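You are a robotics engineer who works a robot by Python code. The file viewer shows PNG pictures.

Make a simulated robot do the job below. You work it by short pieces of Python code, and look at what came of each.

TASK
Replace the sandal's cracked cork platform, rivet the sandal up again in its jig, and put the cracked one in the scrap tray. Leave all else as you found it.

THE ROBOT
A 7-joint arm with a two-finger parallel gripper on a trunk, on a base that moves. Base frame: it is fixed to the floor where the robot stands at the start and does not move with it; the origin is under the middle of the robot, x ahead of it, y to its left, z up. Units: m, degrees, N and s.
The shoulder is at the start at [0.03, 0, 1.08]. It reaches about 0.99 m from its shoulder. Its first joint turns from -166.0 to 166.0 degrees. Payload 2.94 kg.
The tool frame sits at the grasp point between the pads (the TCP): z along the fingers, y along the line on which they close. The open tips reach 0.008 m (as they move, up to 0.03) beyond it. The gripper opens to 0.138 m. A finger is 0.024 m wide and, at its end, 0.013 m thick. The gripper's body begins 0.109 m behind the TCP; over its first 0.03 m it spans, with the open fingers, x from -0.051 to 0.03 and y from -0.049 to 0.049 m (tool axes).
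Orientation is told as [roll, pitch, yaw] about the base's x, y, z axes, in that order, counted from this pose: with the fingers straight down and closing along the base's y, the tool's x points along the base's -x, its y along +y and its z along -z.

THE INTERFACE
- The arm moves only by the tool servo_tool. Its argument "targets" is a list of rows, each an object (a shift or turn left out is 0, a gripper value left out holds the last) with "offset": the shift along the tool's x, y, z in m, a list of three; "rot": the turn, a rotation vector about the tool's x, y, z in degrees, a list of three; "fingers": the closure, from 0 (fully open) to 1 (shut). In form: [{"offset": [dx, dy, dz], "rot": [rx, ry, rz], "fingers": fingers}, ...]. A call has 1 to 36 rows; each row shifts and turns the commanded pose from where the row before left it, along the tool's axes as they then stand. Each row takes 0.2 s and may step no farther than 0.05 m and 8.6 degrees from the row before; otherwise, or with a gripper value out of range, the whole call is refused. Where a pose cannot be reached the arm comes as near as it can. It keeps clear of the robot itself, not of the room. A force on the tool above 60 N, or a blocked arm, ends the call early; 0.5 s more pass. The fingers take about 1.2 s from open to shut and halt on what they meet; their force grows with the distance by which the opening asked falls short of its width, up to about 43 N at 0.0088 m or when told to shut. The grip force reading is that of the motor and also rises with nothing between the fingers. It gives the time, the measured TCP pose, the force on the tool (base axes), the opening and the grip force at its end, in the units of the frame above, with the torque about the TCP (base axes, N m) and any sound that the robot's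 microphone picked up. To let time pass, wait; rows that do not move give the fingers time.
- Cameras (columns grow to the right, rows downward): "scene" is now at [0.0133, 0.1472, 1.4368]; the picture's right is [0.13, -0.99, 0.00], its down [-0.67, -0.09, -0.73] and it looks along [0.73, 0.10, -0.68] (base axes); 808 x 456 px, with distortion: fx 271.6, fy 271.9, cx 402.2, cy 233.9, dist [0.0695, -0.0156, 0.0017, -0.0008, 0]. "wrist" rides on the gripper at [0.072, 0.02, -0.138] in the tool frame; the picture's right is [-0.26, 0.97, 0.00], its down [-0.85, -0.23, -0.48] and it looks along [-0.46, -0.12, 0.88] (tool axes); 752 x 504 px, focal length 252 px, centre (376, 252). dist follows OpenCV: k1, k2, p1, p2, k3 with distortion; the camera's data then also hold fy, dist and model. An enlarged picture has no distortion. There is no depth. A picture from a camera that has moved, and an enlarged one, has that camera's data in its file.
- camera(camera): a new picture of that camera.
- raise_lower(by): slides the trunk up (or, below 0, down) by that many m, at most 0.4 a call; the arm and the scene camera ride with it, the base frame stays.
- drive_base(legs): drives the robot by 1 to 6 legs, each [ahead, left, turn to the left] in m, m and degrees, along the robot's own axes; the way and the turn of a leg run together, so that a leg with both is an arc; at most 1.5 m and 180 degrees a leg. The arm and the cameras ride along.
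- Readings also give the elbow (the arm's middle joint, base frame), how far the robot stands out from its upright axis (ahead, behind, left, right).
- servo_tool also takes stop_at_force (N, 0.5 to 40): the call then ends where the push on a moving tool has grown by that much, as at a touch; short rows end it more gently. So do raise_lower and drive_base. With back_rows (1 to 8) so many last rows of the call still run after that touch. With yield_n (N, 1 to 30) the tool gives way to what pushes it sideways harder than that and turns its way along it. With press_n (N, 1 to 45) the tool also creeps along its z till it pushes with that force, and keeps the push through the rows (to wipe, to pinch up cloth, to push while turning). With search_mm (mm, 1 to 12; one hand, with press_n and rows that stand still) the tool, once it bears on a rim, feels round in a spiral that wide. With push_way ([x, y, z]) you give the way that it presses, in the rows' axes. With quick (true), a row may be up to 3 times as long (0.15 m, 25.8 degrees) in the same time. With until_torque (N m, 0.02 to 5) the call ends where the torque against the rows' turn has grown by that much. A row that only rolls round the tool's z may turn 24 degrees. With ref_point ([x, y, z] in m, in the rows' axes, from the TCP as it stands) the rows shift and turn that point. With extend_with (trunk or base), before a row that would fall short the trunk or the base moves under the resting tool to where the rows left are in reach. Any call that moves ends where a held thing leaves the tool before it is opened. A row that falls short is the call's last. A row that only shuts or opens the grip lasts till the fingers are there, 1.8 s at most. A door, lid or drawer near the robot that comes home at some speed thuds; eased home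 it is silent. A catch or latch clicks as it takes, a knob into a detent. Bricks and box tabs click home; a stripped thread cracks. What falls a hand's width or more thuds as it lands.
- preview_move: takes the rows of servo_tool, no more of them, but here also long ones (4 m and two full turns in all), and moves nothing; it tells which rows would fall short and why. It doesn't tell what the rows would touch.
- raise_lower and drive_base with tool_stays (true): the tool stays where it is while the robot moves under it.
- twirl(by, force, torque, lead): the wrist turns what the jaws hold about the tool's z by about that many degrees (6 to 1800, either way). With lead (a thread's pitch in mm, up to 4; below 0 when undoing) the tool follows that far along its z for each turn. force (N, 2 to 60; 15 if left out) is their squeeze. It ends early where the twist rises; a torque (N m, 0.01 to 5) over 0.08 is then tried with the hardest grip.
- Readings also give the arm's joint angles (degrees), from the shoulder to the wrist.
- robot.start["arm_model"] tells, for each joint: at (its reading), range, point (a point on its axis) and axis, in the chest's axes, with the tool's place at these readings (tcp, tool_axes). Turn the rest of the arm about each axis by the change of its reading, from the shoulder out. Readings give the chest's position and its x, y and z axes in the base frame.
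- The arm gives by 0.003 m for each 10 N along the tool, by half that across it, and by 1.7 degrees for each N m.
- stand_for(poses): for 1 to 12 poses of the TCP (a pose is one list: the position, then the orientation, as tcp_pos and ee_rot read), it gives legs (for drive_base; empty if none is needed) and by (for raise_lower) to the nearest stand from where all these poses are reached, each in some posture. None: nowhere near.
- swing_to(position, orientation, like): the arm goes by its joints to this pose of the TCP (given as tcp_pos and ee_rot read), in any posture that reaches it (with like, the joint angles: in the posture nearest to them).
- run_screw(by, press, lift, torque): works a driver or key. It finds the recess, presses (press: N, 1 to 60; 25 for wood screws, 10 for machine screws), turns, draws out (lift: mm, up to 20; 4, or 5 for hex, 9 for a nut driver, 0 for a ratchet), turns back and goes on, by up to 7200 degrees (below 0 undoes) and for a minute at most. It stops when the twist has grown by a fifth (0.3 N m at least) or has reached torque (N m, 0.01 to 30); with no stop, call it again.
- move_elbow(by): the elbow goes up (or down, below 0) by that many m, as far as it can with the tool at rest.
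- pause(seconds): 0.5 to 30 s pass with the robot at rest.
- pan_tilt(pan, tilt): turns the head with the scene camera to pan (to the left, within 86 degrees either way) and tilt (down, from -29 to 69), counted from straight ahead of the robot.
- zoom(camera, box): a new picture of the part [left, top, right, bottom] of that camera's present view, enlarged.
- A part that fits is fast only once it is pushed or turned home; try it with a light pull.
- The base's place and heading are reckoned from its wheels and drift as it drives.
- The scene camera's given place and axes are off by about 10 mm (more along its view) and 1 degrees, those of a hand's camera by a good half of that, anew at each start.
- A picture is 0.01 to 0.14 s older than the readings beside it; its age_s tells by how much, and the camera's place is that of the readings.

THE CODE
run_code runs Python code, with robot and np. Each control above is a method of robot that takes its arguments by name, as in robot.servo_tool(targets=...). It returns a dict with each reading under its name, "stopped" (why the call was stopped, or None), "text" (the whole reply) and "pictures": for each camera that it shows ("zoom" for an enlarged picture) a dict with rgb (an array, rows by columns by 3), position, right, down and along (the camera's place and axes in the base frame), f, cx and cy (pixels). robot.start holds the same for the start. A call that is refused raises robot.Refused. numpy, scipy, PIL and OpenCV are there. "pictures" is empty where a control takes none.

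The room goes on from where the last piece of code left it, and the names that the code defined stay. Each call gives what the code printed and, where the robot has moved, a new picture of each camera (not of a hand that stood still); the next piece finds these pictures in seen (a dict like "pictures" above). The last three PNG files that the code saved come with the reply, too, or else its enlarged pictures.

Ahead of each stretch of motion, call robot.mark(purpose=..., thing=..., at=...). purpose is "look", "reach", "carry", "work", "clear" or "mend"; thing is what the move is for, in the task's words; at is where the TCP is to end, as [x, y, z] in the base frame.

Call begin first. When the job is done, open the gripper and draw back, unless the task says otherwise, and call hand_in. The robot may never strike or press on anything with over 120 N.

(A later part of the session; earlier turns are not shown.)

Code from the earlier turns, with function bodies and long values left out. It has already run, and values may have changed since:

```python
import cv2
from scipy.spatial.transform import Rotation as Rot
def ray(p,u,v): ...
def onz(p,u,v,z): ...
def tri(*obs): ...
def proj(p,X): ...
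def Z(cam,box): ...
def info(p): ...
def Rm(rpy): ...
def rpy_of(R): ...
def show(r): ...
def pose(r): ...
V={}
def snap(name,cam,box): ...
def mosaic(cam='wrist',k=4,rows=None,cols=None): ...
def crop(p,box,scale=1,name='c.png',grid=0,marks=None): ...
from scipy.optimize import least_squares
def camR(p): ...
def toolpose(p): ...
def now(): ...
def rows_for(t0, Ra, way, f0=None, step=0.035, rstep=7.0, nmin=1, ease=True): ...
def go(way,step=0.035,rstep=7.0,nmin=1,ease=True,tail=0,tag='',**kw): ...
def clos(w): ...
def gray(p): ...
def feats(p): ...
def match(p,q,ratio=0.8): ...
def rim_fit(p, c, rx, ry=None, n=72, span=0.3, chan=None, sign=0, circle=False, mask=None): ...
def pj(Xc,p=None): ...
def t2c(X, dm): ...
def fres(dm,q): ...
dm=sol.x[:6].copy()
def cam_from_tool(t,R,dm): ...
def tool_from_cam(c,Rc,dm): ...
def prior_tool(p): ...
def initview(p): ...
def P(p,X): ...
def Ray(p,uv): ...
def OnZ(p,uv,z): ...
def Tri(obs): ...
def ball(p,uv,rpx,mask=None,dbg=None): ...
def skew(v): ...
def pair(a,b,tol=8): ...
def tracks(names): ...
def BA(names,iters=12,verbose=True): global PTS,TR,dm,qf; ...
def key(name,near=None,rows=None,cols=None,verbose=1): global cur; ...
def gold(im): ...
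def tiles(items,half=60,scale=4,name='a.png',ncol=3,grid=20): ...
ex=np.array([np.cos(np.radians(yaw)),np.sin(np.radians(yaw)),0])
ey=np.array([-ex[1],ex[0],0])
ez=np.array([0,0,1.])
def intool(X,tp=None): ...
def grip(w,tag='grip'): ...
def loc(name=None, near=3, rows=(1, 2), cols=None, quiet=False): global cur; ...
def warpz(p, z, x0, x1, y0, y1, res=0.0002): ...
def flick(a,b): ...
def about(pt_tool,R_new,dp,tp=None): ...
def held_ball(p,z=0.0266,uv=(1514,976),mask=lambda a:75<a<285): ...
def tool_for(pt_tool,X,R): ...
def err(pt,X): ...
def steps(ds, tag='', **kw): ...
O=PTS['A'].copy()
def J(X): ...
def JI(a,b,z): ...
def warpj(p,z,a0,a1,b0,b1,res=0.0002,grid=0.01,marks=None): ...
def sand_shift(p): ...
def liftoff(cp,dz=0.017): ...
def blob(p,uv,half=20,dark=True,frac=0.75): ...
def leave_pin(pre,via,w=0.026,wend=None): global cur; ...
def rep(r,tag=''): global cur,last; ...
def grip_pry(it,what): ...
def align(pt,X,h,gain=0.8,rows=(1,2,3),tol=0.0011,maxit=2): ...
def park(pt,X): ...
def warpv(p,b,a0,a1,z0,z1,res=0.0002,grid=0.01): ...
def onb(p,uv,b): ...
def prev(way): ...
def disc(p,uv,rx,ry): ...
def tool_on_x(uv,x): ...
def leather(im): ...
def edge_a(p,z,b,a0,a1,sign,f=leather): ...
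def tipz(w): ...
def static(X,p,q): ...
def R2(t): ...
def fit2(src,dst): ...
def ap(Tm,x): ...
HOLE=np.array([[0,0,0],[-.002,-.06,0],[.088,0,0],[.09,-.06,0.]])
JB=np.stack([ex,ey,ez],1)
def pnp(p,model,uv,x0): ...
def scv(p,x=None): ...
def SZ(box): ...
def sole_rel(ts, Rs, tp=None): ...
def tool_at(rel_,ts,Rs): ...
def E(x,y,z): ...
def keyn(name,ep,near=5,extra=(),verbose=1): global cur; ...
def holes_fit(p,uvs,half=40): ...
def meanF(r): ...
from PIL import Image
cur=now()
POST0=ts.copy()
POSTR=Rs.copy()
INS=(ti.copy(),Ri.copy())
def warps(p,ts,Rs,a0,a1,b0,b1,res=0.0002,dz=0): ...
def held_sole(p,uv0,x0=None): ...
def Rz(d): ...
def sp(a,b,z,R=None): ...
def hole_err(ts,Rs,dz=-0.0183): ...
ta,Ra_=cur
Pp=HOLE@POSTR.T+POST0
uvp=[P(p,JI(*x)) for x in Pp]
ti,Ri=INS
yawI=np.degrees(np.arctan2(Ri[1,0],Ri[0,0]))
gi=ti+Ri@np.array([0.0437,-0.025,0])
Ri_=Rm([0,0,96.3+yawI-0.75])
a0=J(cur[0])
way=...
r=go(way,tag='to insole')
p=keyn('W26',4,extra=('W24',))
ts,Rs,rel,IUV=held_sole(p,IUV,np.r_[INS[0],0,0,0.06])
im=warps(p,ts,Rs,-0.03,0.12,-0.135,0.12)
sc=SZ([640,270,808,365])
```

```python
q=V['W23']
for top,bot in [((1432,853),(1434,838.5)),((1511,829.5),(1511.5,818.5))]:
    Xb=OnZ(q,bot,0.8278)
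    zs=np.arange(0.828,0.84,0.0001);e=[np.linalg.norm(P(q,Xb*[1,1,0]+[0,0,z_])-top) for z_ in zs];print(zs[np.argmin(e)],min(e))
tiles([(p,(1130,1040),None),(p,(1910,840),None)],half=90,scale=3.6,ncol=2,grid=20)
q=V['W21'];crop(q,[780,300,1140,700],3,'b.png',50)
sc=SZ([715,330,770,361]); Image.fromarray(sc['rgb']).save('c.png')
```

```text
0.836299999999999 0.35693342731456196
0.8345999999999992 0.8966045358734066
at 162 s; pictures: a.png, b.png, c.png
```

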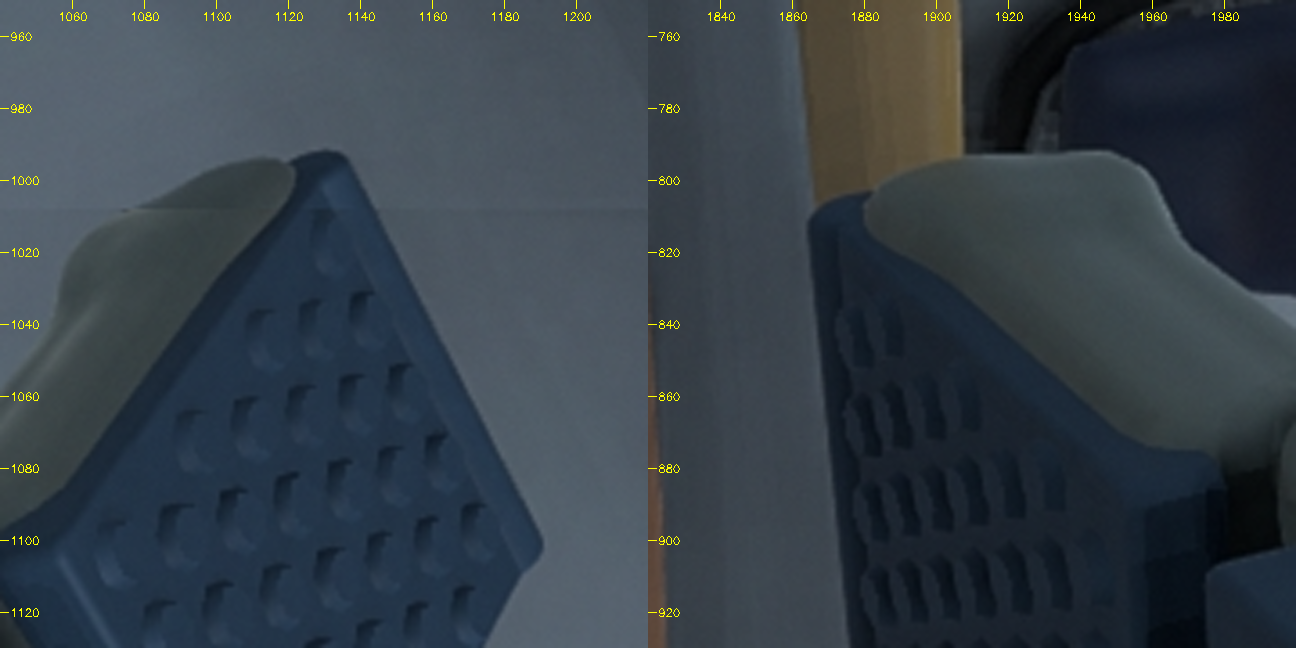

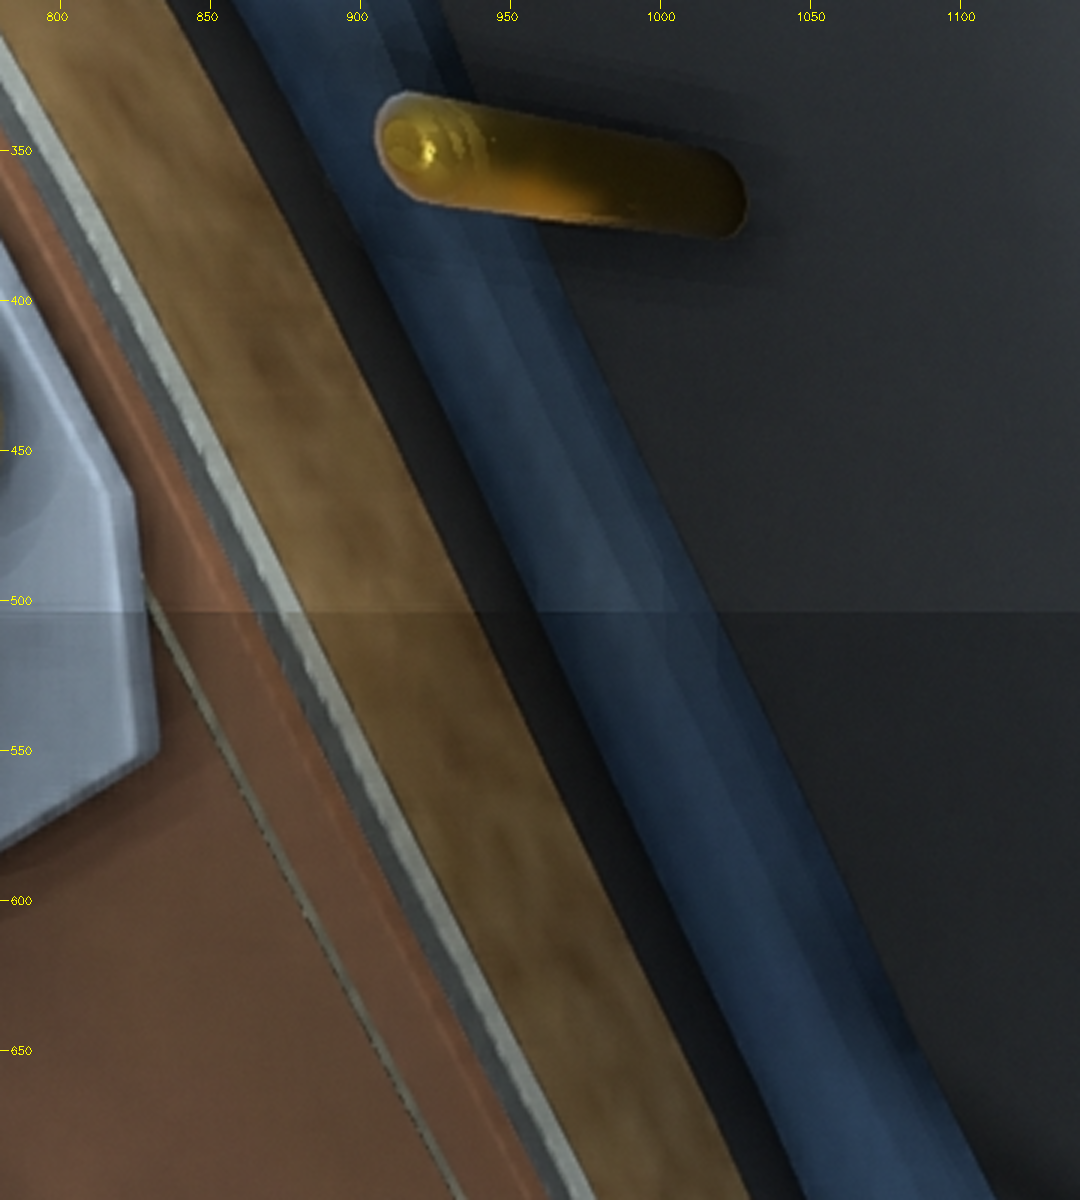

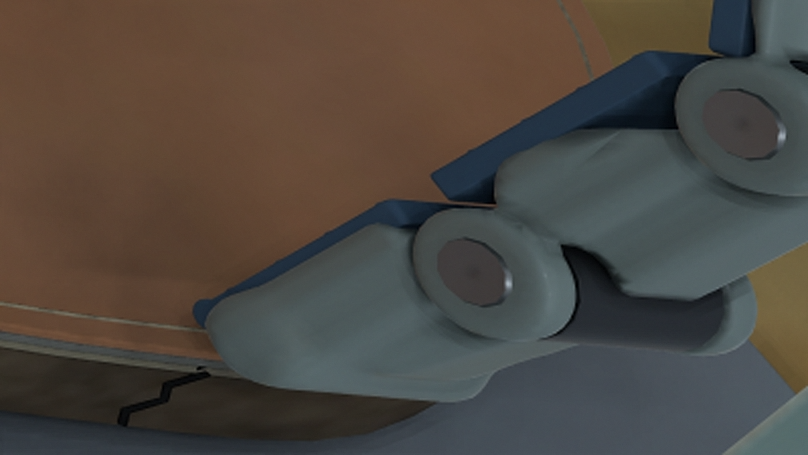

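```python
def pred_uv(p,ts,Rs): return [P(p,JI(*x)) for x in HOLE@Rs.T+ts]
def look_sole(ts,Rs):
    p=mosaic(rows=(0,1,2),cols=(1,2));initview(p);V['tmp']=p
    out=held_sole(p,pred_uv(p,ts,Rs),np.r_[ts,Rot.from_matrix(Rs).as_rotvec()]);return (p,)+out
INS=(ts.copy(),Rs.copy())
d=JB@np.array([-0.0032,-0.001,-0.0115])
r=robot.servo_tool(targets=[{'offset':(cur[1].T@d*k).tolist(),'fingers':clos(0.119)} for k in (0.4,0.35,0.25)],stop_at_force=4);rep(r,'down')
p,ts,Rs,rel,IUV=look_sole(*INS)
tiles([(p,u,[u]) for u in list(IUV)],half=26,scale=6,ncol=4,grid=10)
```

```text
down t 163.1 pos [ 0.7156 -0.4546  0.8766] rpy [ 4.000e-02 -7.000e-02  9.911e+01] F [-1.3, -0.1, -0.1] M [0.0, -0.02, 0.01] w 0.1193 g 0.1 q [54.8, 48.7, 11.7, 72.1, -10.2, 60.4, -134.9] stop  ['stops so far: 1, the hardest at 68 N']
sole [  21.8 -498.4  856.7] [-0.03  0.04  3.46] res 0.17 | tool in sole [ 44.28 -24.14  19.81] [ 8.000e-02 -7.000e-02  8.929e+01]
at 163 s; pictures: scene, wrist, a.png
```

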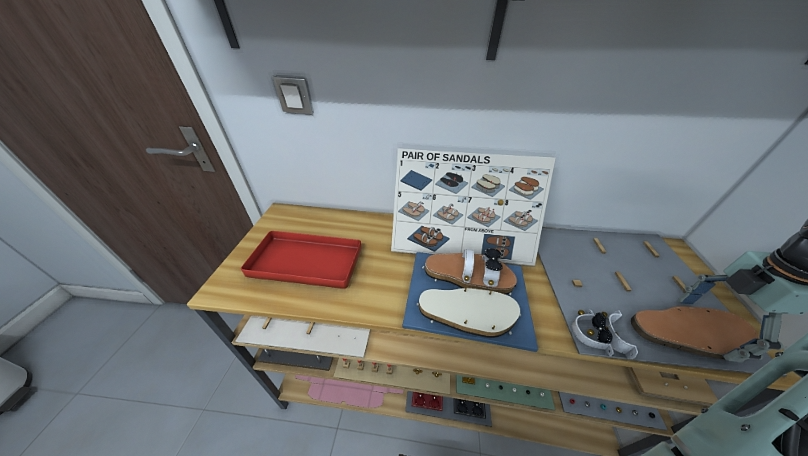

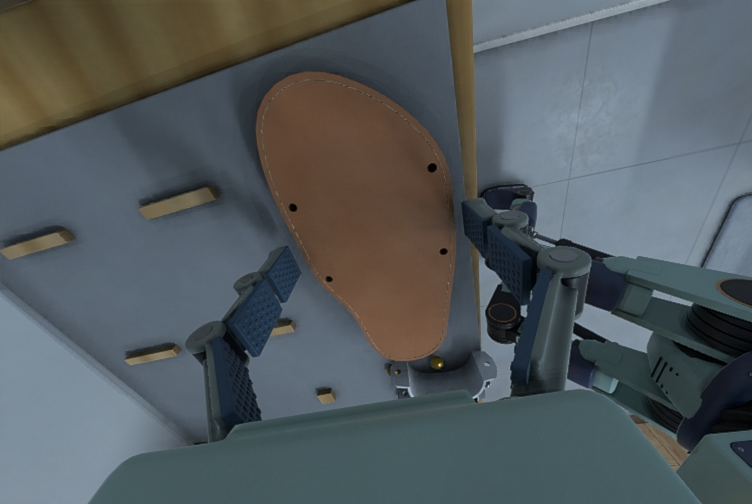

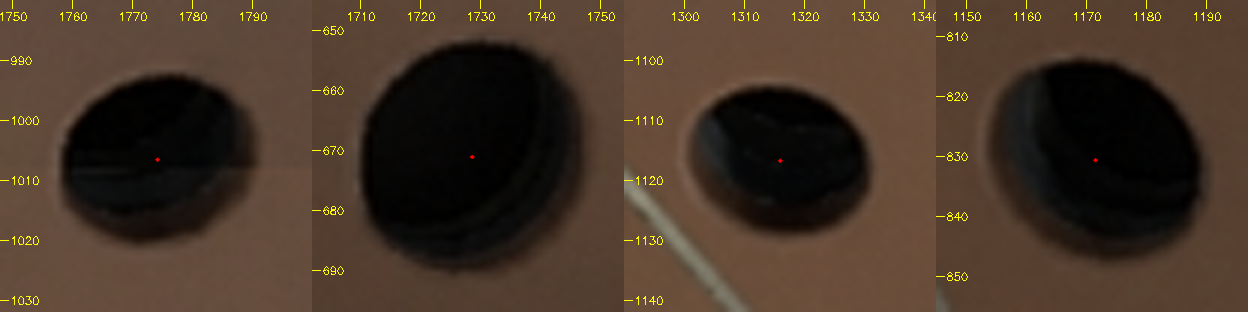

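```python
r=steps([-0.0004*ex-0.0018*ez,-0.0014*ez],tag='down',stop_at_force=4)
p,ts,Rs,rel,IUV=look_sole(ts,Rs)
if 0.0157<rel[0][2]<0.0171:
    r=grip(0.101)
    p,ts,Rs,rel,IUV=look_sole(ts,Rs)
crop(p,[900,500,2100,1300],1,'a.png',100)
sc=SZ([700,325,790,376]); Image.fromarray(sc['rgb']).save('c.png')
```

```text
down t 163.8 pos [ 0.7142 -0.4552  0.8725] rpy [ 1.000e-01 -7.000e-02  9.909e+01] F [0.1, -1.1, -0.4] M [0.02, 0.0, -0.02] w 0.1193 g 0.0 q [54.8, 48.8, 11.7, 72.1, -10.2, 60.1, -134.9] stop  ['stops so far: 1, the hardest at 68 N']
sole [  21.4 -497.4  854.9] [ 0.83 -1.22  3.06] res 1.67 | tool in sole [ 44.65 -23.92  17.2 ] [ 1.36  0.8  89.68]
at 164 s; pictures: scene, wrist, a.png, c.png
```

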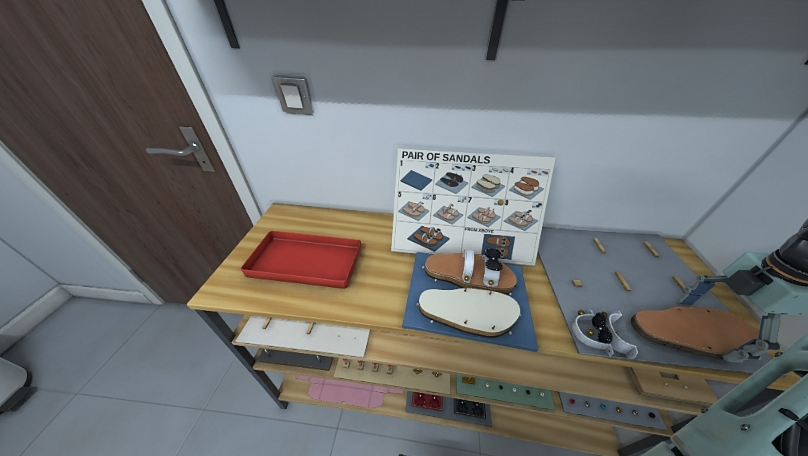

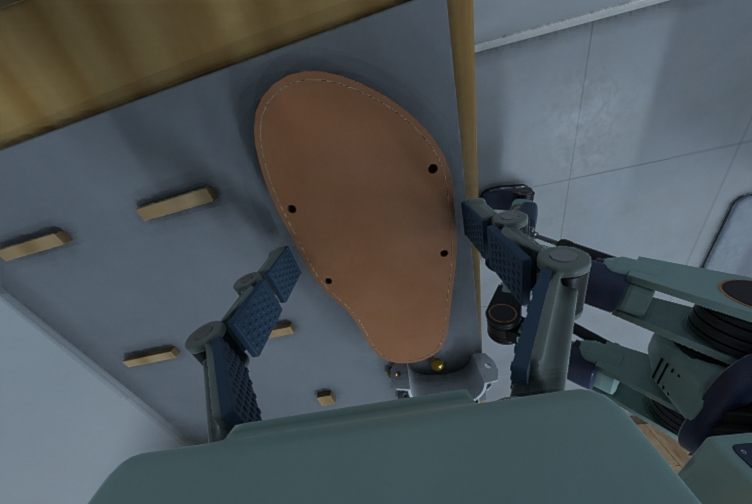

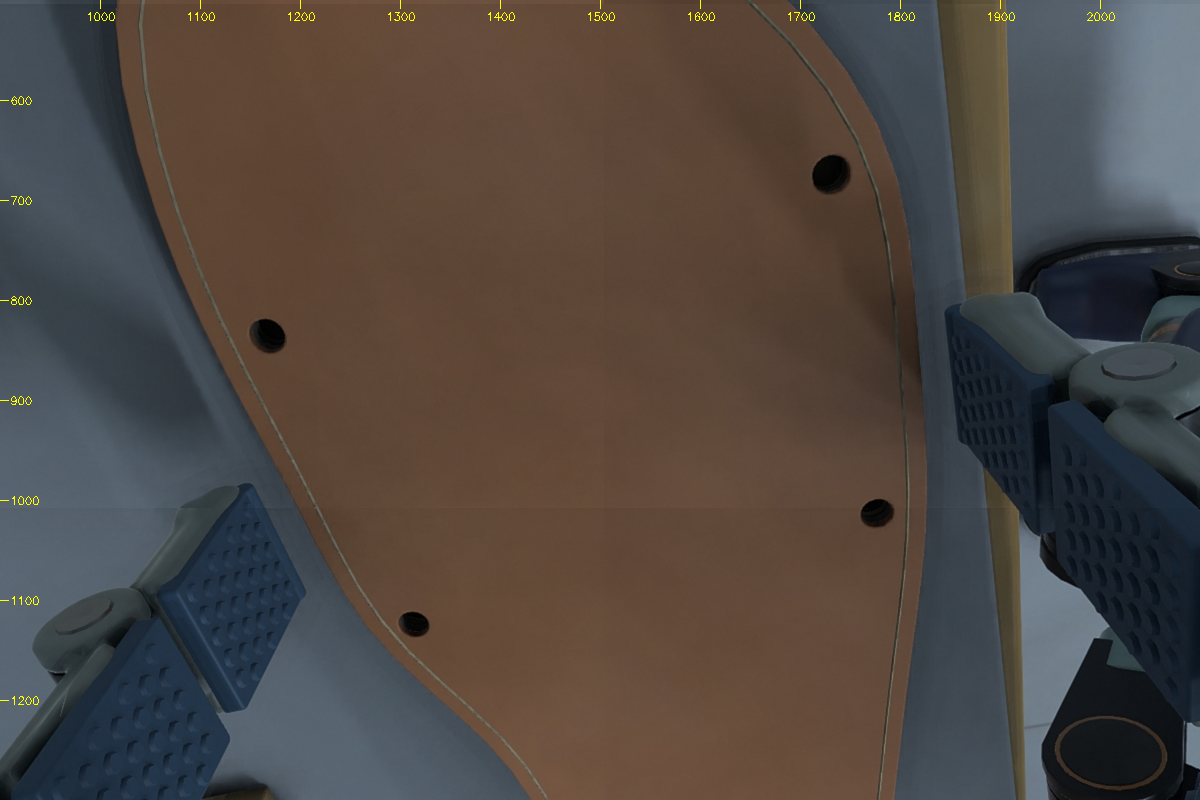

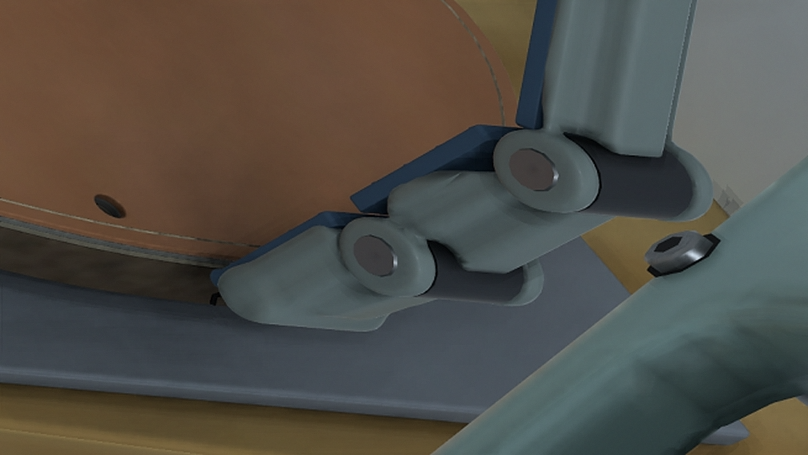

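```python
def sole_fit(p,ts,Rs,iters=3,rr=(0.0022,0.0038),skip=(),show=None,model=None,z0=0):
    model=HOLE if model is None else model
    im=cv2.GaussianBlur(p['rgb'][...,0].astype(np.float32),(0,0),0.7)
    an=np.linspace(0,2*np.pi,72,endpoint=False);rs=np.linspace(rr[0],rr[1],65)
    for it in range(iters):
        UV=[];ID=[]
        for k,h in enumerate(model):
            if k in skip: continue
            Xl=h+np.stack([np.cos(an)[:,None]*rs,np.sin(an)[:,None]*rs,0*an[:,None]*rs],-1)
            uv=P(p,(Xl@Rs.T+ts)@JB.T+O).astype(np.float32)
            v=cv2.remap(im,uv[...,0]-.5,uv[...,1]-.5,cv2.INTER_LINEAR)
            g=cv2.blur(np.gradient(v,axis=1),(5,1));j=g.argmax(1)
            UV.append(uv[np.arange(len(an)),j]);ID+= [k]*len(an)
        UV=np.vstack(UV);ID=np.array(ID);D=Ray(p,UV)@JB;c=J(p['c'])
        def f(x):
            R=Rot.from_rotvec(x[3:6]).as_matrix();cl=R.T@(c-x[:3]);dl=D@R;X=cl+dl*(-cl[2]/dl[:,2])[:,None]
            return (np.linalg.norm((X-model[ID])[:,:2],axis=1)-x[6])*1e3
        s_=least_squares(f,np.r_[ts,Rot.from_matrix(Rs).as_rotvec(),0.003],loss='cauchy',f_scale=0.04,x_scale=1e-3)
        ts=s_.x[:3];Rs=Rot.from_rotvec(s_.x[3:6]).as_matrix()
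    t,R=tool_from_cam(p['c'],p['Rc'],dm);rel=sole_rel(ts,Rs,(t,R))
    print('sole',np.round(ts*1000,1),np.round(Rot.from_matrix(Rs).as_euler('xyz',degrees=True),2),'r',round(s_.x[6]*1e3,2),'med',np.round(np.median(abs(s_.fun)),3),'| tool in sole',np.round(rel[0]*1000,2),np.round(rpy_of(rel[1]),2))
    if show: tiles([(p,P(p,JI(*(Rs@h+ts))),UV[ID==k][::3]) for k,h in enumerate(model)],half=26,scale=6,ncol=4,grid=10,name=show)
    return ts,Rs,rel
ts,Rs,rel=sole_fit(p,np.array([0.0214,-0.4980,0.8562]),Rz(3.46),iters=5,show='a.png')
_=sole_fit(V['W26'],*INS)
```

```text
sole [  21.3 -497.6  855.2] [-0.04  0.01  3.44] r 2.87 med 0.034 | tool in sole [ 44.25 -24.23  17.48] [ 1.400e-01 -7.000e-02  8.931e+01]
sole [  21.2 -497.6  856.1] [-0.06 -0.06  3.51] r 2.86 med 0.035 | tool in sole [ 48.24 -22.96  32.39] [ 0.17 -0.13 89.32]
at 164 s; pictures: a.png
```

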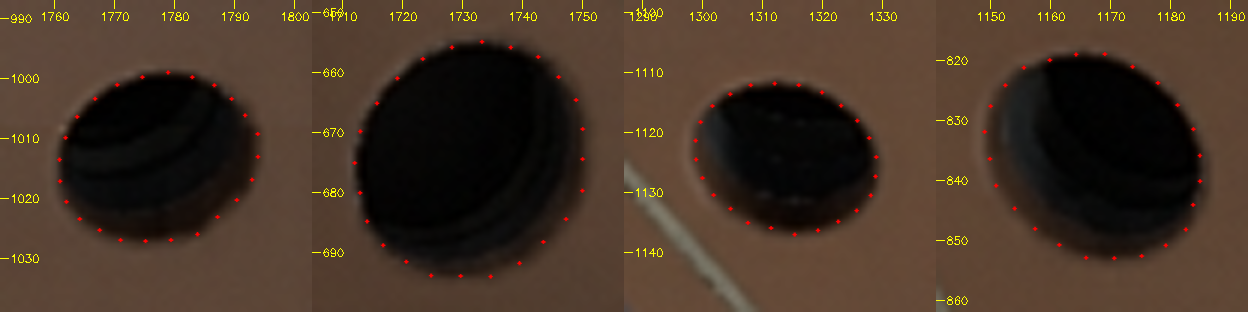

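```python
def look_sole(ts,Rs,**k):
    p=mosaic(rows=(0,1,2),cols=(1,2));initview(p);V['tmp']=p
    return (p,)+sole_fit(p,ts,Rs,iters=6,**k)
r=robot.servo_tool(targets=[{'offset':[0,0,0.001]},{'offset':[0,0,0]},{'fingers':clos(0.101)}]);rep(r,'grip')
p,ts,Rs,rel=look_sole(ts,Rs,show='b.png')
crop(p,[900,500,2100,1300],1,'a.png',100)
sc=SZ([700,325,790,376]); Image.fromarray(sc['rgb']).save('c.png')
```

```text
grip t 164.9 pos [ 0.7138 -0.4552  0.8719] rpy [ 9.000e-02 -3.000e-02  9.911e+01] F [1.9, -0.4, 1.5] M [-0.01, 0.04, 0.0] w 0.1104 g 35.0 q [54.9, 48.8, 11.7, 72.3, -10.2, 59.9, -134.9] stop  ['mean force: [0.49, -0.13, 0.91]', 'stops so far: 1, the hardest at 68 N']
sole [  21.2 -497.6  855.9] [-0.03  0.08  3.23] r 2.87 med 0.038 | tool in sole [ 43.84 -24.45  16.72] [ 7.000e-02 -4.000e-02  8.952e+01]
at 165 s; pictures: scene, wrist, b.png, a.png, c.png
```

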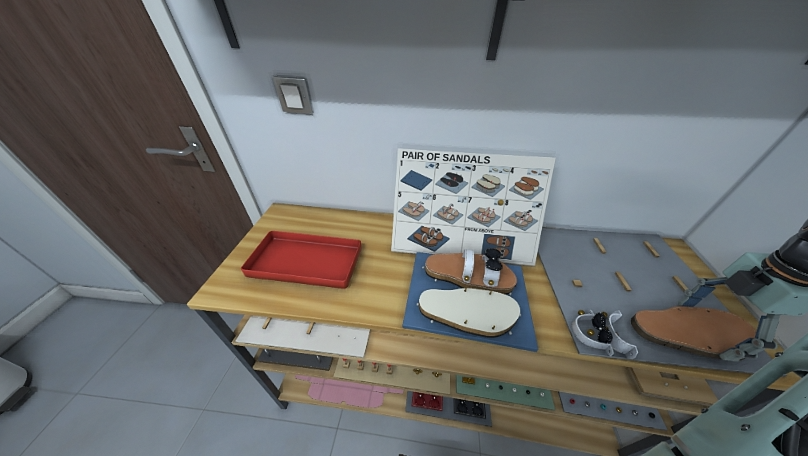

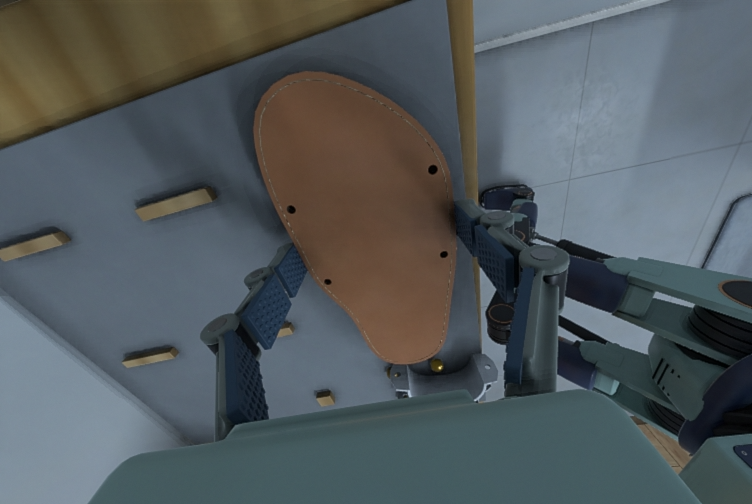

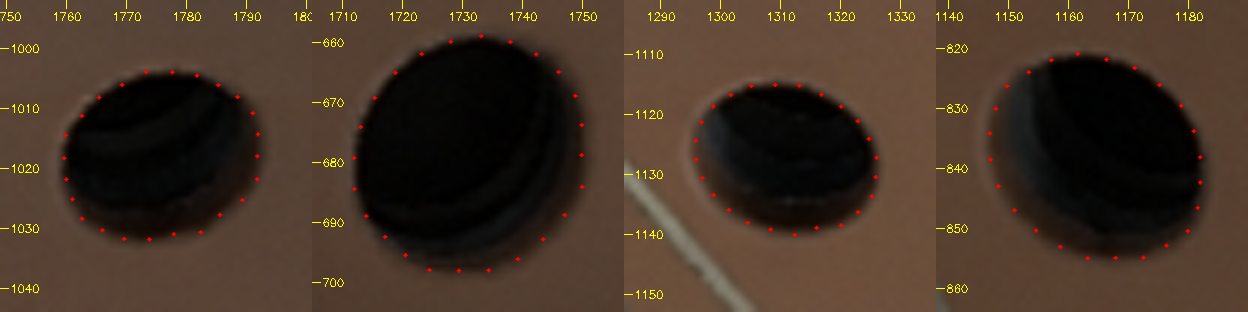

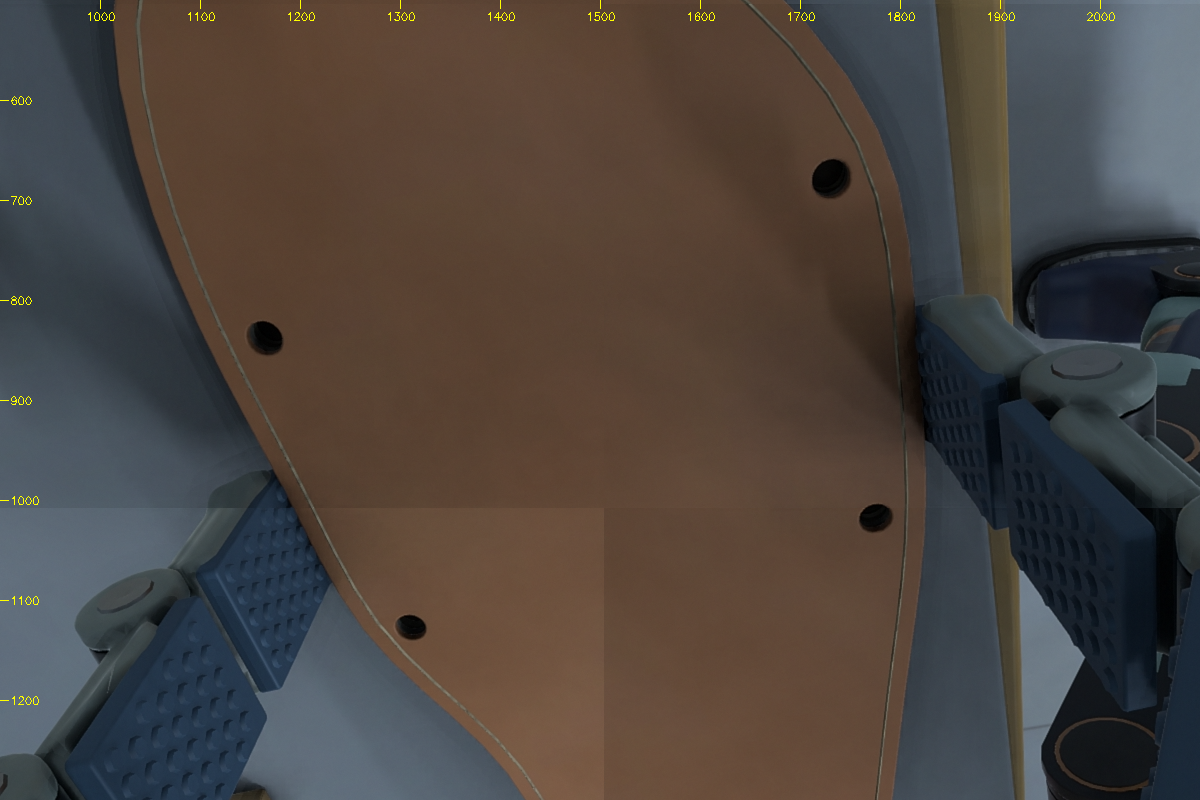

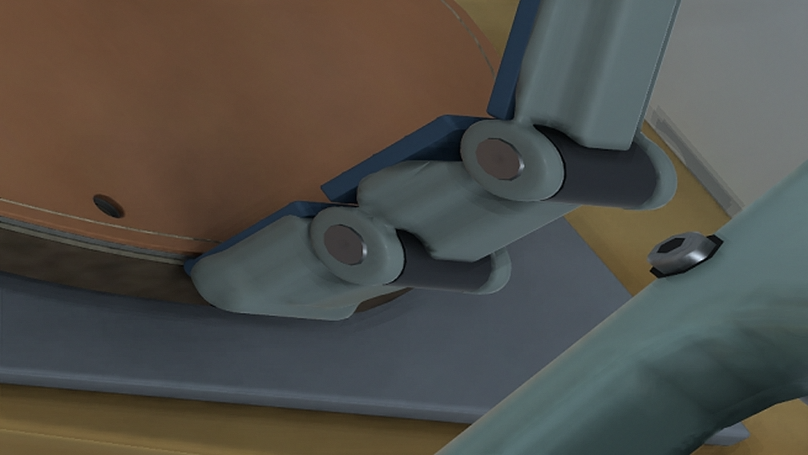

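```python
robot.mark(purpose='carry',thing='insole',at=(O+JB@(POST0*[1,1,0]+POSTR@np.array([0.0438,-0.0245,0])+[0,0,0.8845])).tolist())
r=steps([0.002*ez,0.004*ez,0.004*ez],tag='lift')
def held(rel,p,**k):
    t,R=tool_from_cam(p['c'],p['Rc'],dm);Rs=(JB.T@R)@rel[1].T;ts=J(t)-Rs@rel[0]
    return sole_fit(p,ts,Rs,iters=6,**k)
p=mosaic();initview(p);ts,Rs,rel=held(rel,p,show='b.png')
sc=SZ([620,285,790,381]); Image.fromarray(sc['rgb']).save('c.png')
```

```text
lift t 165.9 pos [ 0.7141 -0.4556  0.8811] rpy [ 3.00e-02 -4.00e-02  9.92e+01] F [0.3, 0.2, -0.5] M [0.01, 0.0, 0.0] w 0.1104 g 33.9 q [55.0, 48.2, 11.8, 72.1, -10.1, 60.9, -135.0] stop  ['stops so far: 1, the hardest at 68 N']
sole [  21.2 -497.9  864.6] [-0.05  0.07  3.29] r 2.88 med 0.044 | tool in sole [ 43.86 -24.45  16.7 ] [ 5.000e-02 -7.000e-02  8.951e+01]
at 166 s; pictures: scene, wrist, b.png, c.png
```

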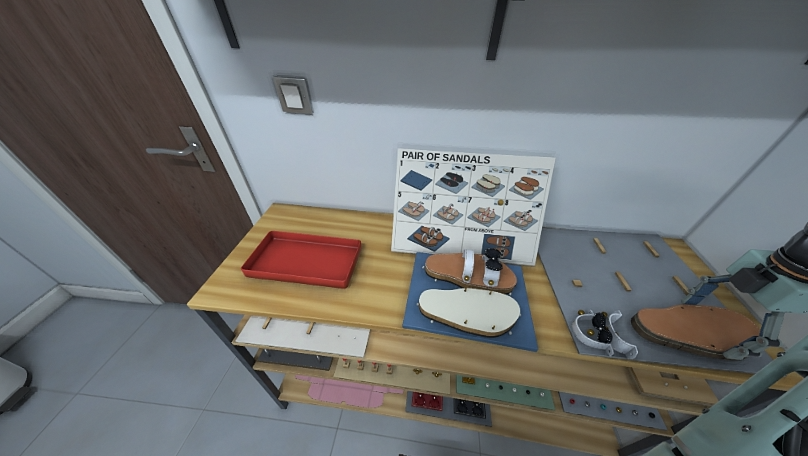

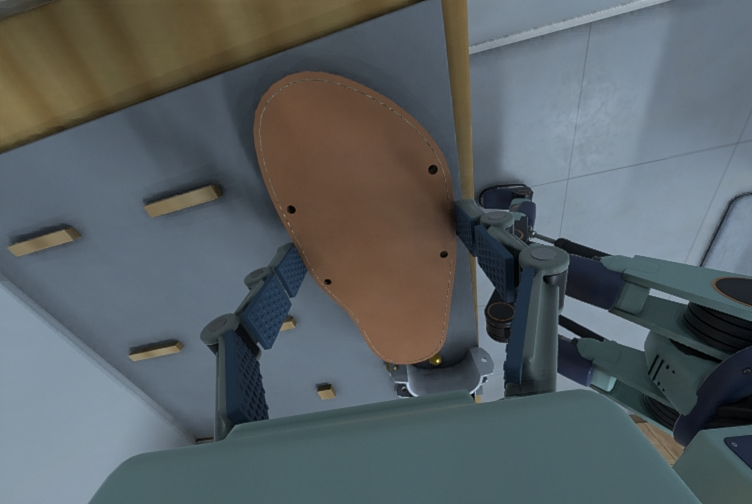

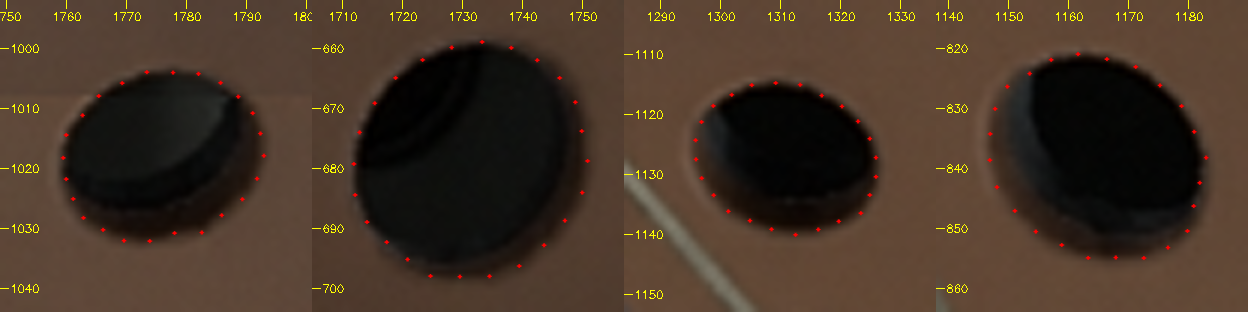

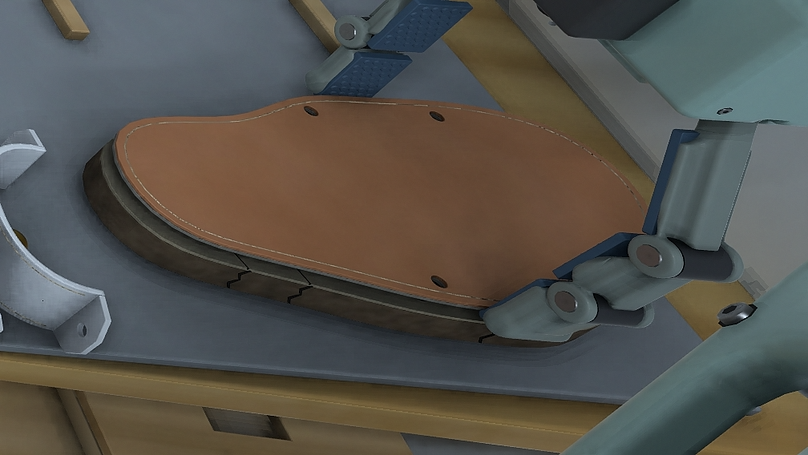

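```python
tq,Rq,e_=pnp(V['W25'],HOLE,np.array([(1715.6,826.4),(1693.2,454.5),(1252.6,911.4),(1126.8,579.2)]),np.r_[POST0,0,0,-0.034]);print(tq,Rot.from_matrix(Rq).as_euler('xyz',degrees=True),np.round(e_,2))
PT=np.array([J(OnZ(V['W25'],u,0.8712)) for u in [(1715.6,826.4),(1693.2,454.5),(1252.6,911.4),(1126.8,579.2)]]);TP,res_=fit2(HOLE,PT);print(TP,np.degrees(TP[1]),res_*1000)
POST0=np.r_[TP[0],0.8712];POSTR=RP=Rz(np.degrees(TP[1]))
ff=np.array([0.002,0.0015])
way=[sp(0.020,-0.495,0.895,Rz(3)),sp(0.012,-0.44,0.915,Rz(2)),sp(-0.008,-0.2,0.92),sp(POST0[0],POST0[1]-0.025,0.915),sp(*(POST0[:2]+ff),0.897),sp(*(POST0[:2]+ff),0.8825)]
r=go(way,step=0.03,tag='carry')
p=loc('tmp',rows=None)
ts,Rs,rel=held(rel,p,show='c.png')
print(hole_err(ts,Rs,-0.004))
crop(p,[0,0,2400,1700],0.5,'a.png',200)
```

```text
[-0.00622223 -0.00722482  0.87049812] [ 0.15238281 -0.02247572 -1.9105414 ] [ 0.41 -0.05 -0.29  0.34  0.22 -0.03 -0.25 -0.29]
(array([-0.00628446, -0.00735752]), np.float64(-0.03350997096226772)) -1.9199799077438822 [0.26946492 0.16838134 0.16932439 0.30637369]
carry t 170.3 pos [0.6324 0.0299 0.8972] rpy [ 1.000e-02 -1.500e-01  9.411e+01] F [0.3, 0.3, -1.2] M [0.02, -0.02, -0.03] w 0.1104 g 34.2 q [16.3, 17.1, 24.2, 124.6, -10.6, 40.3, -72.7] stop  ['stops so far: 1, the hardest at 68 N']
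loc [0.6326 0.0303 0.8974] [ 3.000e-02 -1.500e-01  9.399e+01] -prior [-0.2 -0.3  0.2] inl 489 / 512 med 0.18
sole [ -4.7  -3.4 880.6] [ 0.1  -0.09 -1.82] r 2.89 med 0.043 | tool in sole [ 43.9  -24.41  16.73] [ 1.200e-01 -4.000e-02  8.951e+01]
[[1.57 3.95 5.42]
 [1.68 3.94 5.31]
 [1.58 4.1  5.56]
 [1.69 4.1  5.45]]
at 170 s; pictures: scene, wrist, c.png, a.png
```

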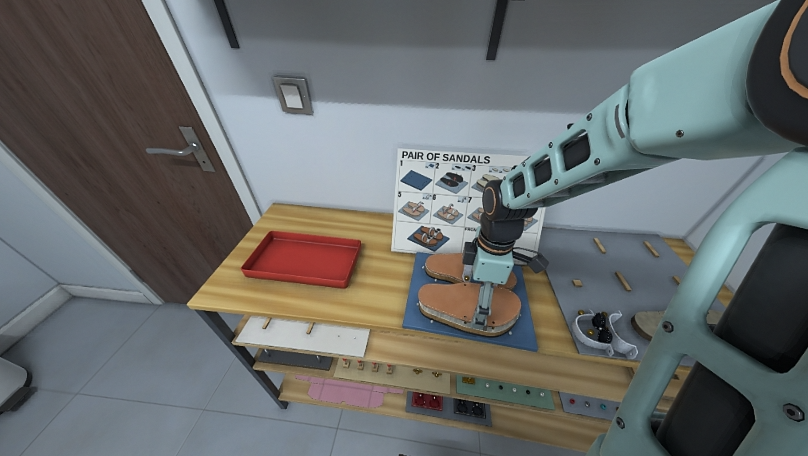

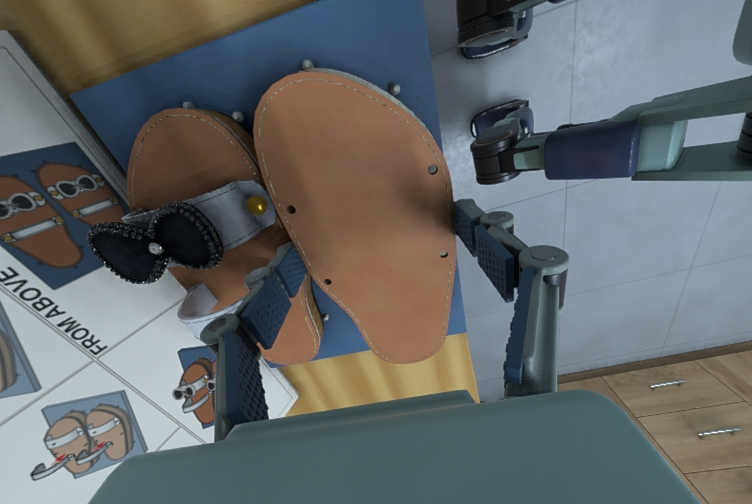

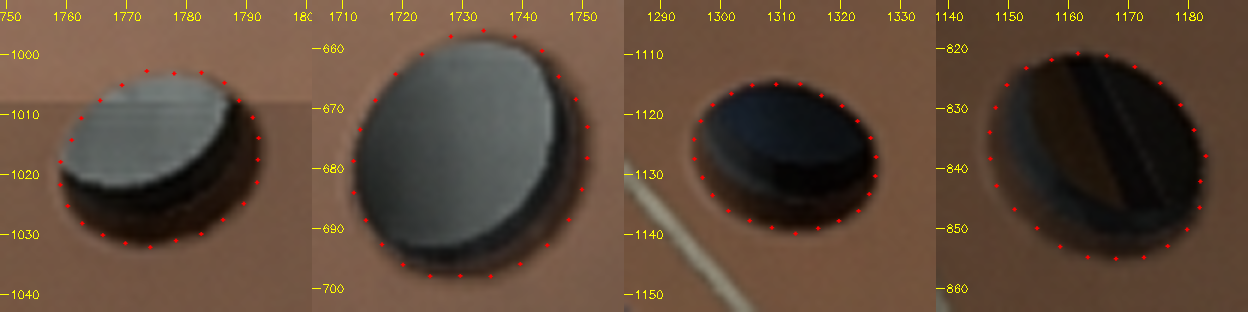

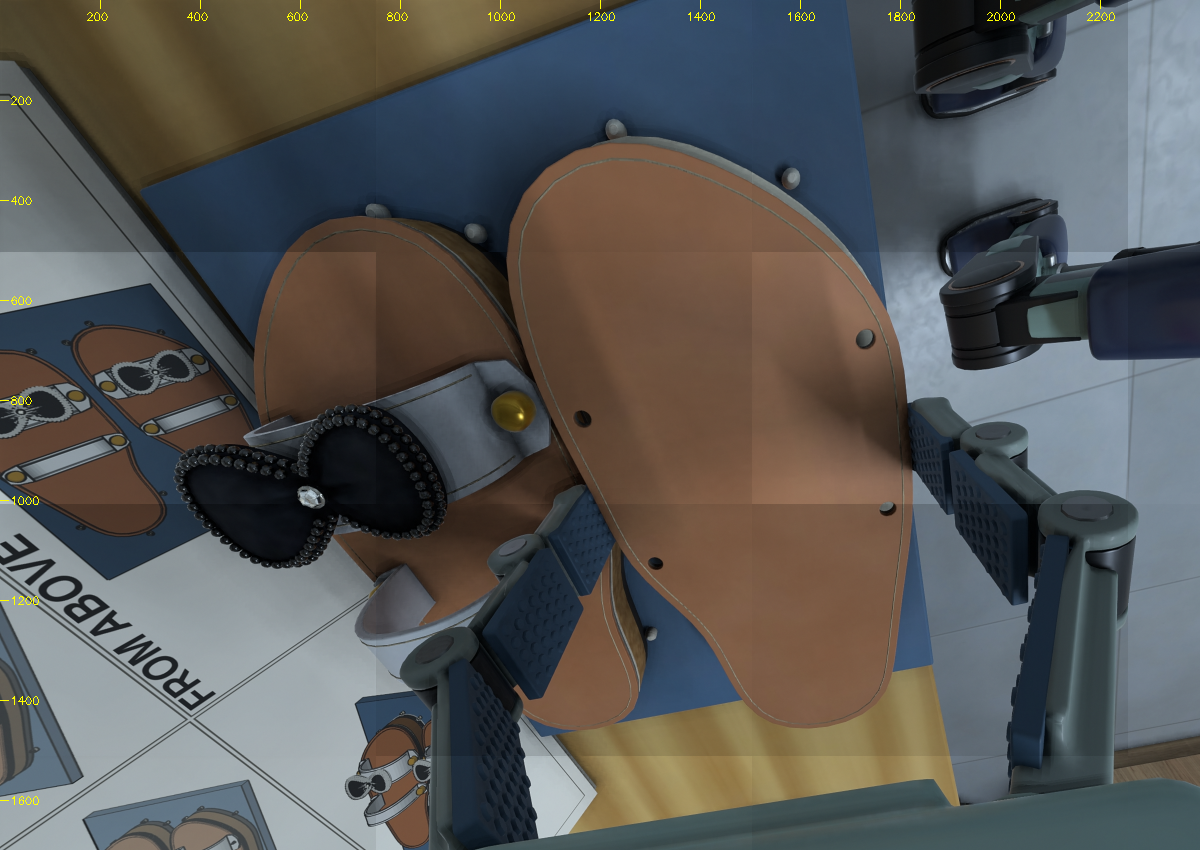

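```python
relI=(np.array([0.04386,-0.02445,0.0167]),rel[1].copy())
def held_err(rel,dz):
    t,R=cur;Rs=(JB.T@R)@rel[1].T;ts=J(t)-Rs@rel[0];return hole_err(ts,Rs,dz)
r=steps([-0.0012*ex-0.0016*ey-0.0016*ez,-0.0006*ex-0.0008*ey-0.0016*ez],tag='adj')
p=loc('tmp',rows=None)
he=held_err(relI,-0.004);print(he)
ts,Rs,rel=held(relI,p,show='c.png')
```

```text
adj t 171.2 pos [0.6308 0.0258 0.8945] rpy [-3.000e-02 -1.600e-01  9.405e+01] F [0.4, -0.2, -0.4] M [0.01, 0.03, 0.01] w 0.1104 g 34.1 q [16.6, 17.1, 24.1, 125.1, -10.7, 39.7, -73.0] stop  ['stops so far: 1, the hardest at 68 N']
loc [0.6309 0.0271 0.8946] [-1.000e-02 -1.400e-01  9.398e+01] -prior [-0.7  0.3  0.7] inl 493 / 514 med 0.18
[[-0.39  0.98  2.65]
 [-0.3   0.97  2.55]
 [-0.38  1.11  2.86]
 [-0.29  1.11  2.76]]
sole [ -6.7  -6.4 877.8] [ 0.07 -0.13 -1.84] r 2.9 med 0.045 | tool in sole [ 43.9  -24.43  16.74] [ 1.100e-01 -8.000e-02  8.952e+01]
at 171 s; pictures: scene, wrist, c.png
```

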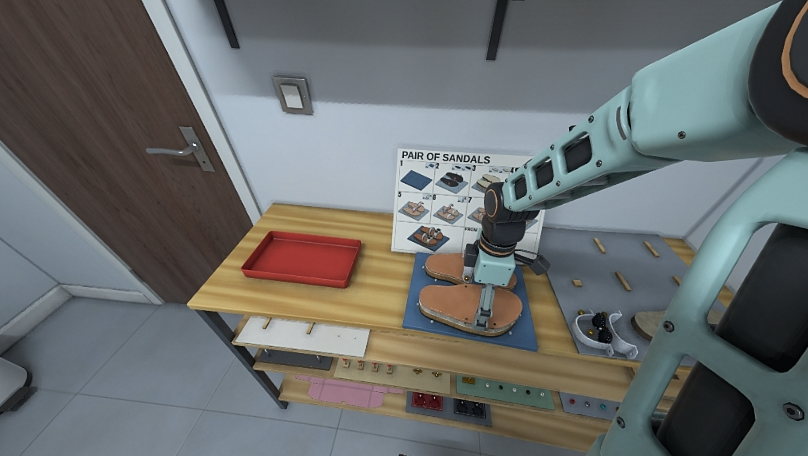

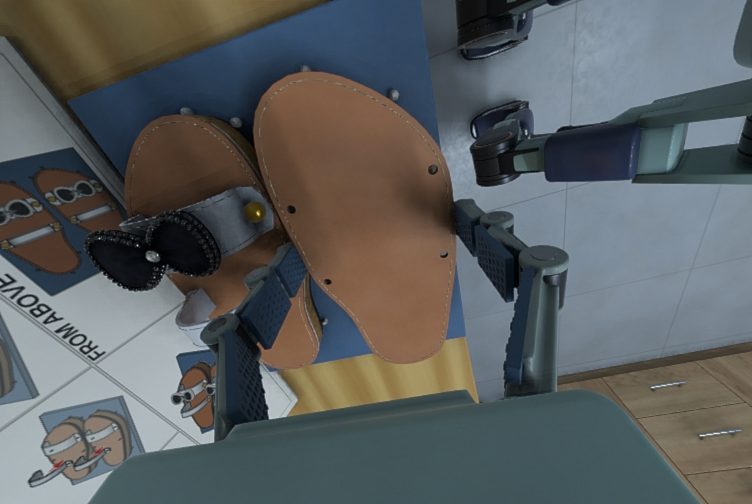

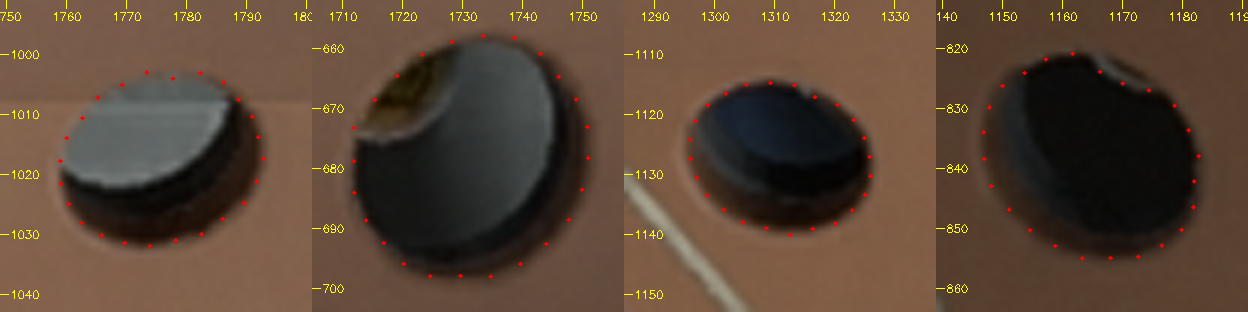

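```python
r=steps([0.0002*ex-0.0013*ey-0.0005*ez,-0.0012*ez,-0.0015*ez,-0.0015*ez,-0.002*ez,-0.002*ez],tag='enter',stop_at_force=4)
p=loc('tmp',rows=None)
he=held_err(relI,-0.004);print(he)
t,R=cur;Rs=(JB.T@R)@relI[1].T;ts=J(t)-Rs@relI[0]
tiles([(p,u,[u]) for u in pred_uv(p,ts,Rs)],half=32,scale=5,ncol=4,grid=10,name='c.png')
crop(p,[700,300,2100,1400],0.9,'a.png',100)
sc=SZ([400,240,560,340]); Image.fromarray(sc['rgb']).save('b.png')
```

```text
enter t 172.7 pos [0.6322 0.024  0.8878] rpy [ 3.000e-02 -5.000e-02  9.401e+01] F [-0.2, 0.5, 0.3] M [0.01, 0.05, 0.01] w 0.1104 g 34.4 q [16.3, 18.3, 23.6, 125.3, -11.5, 38.5, -72.6] stop  ['stops so far: 1, the hardest at 68 N']
loc [0.632  0.0255 0.8866] [ 4.000e-02 -1.400e-01  9.399e+01] -prior [-0.6  0.8 -0.5] inl 573 / 601 med 0.16
[[ 0.5  -0.72 -5.32]
 [ 0.61 -0.73 -5.43]
 [ 0.5  -0.56 -5.2 ]
 [ 0.61 -0.56 -5.3 ]]
at 173 s; pictures: scene, wrist, c.png, a.png, b.png
```

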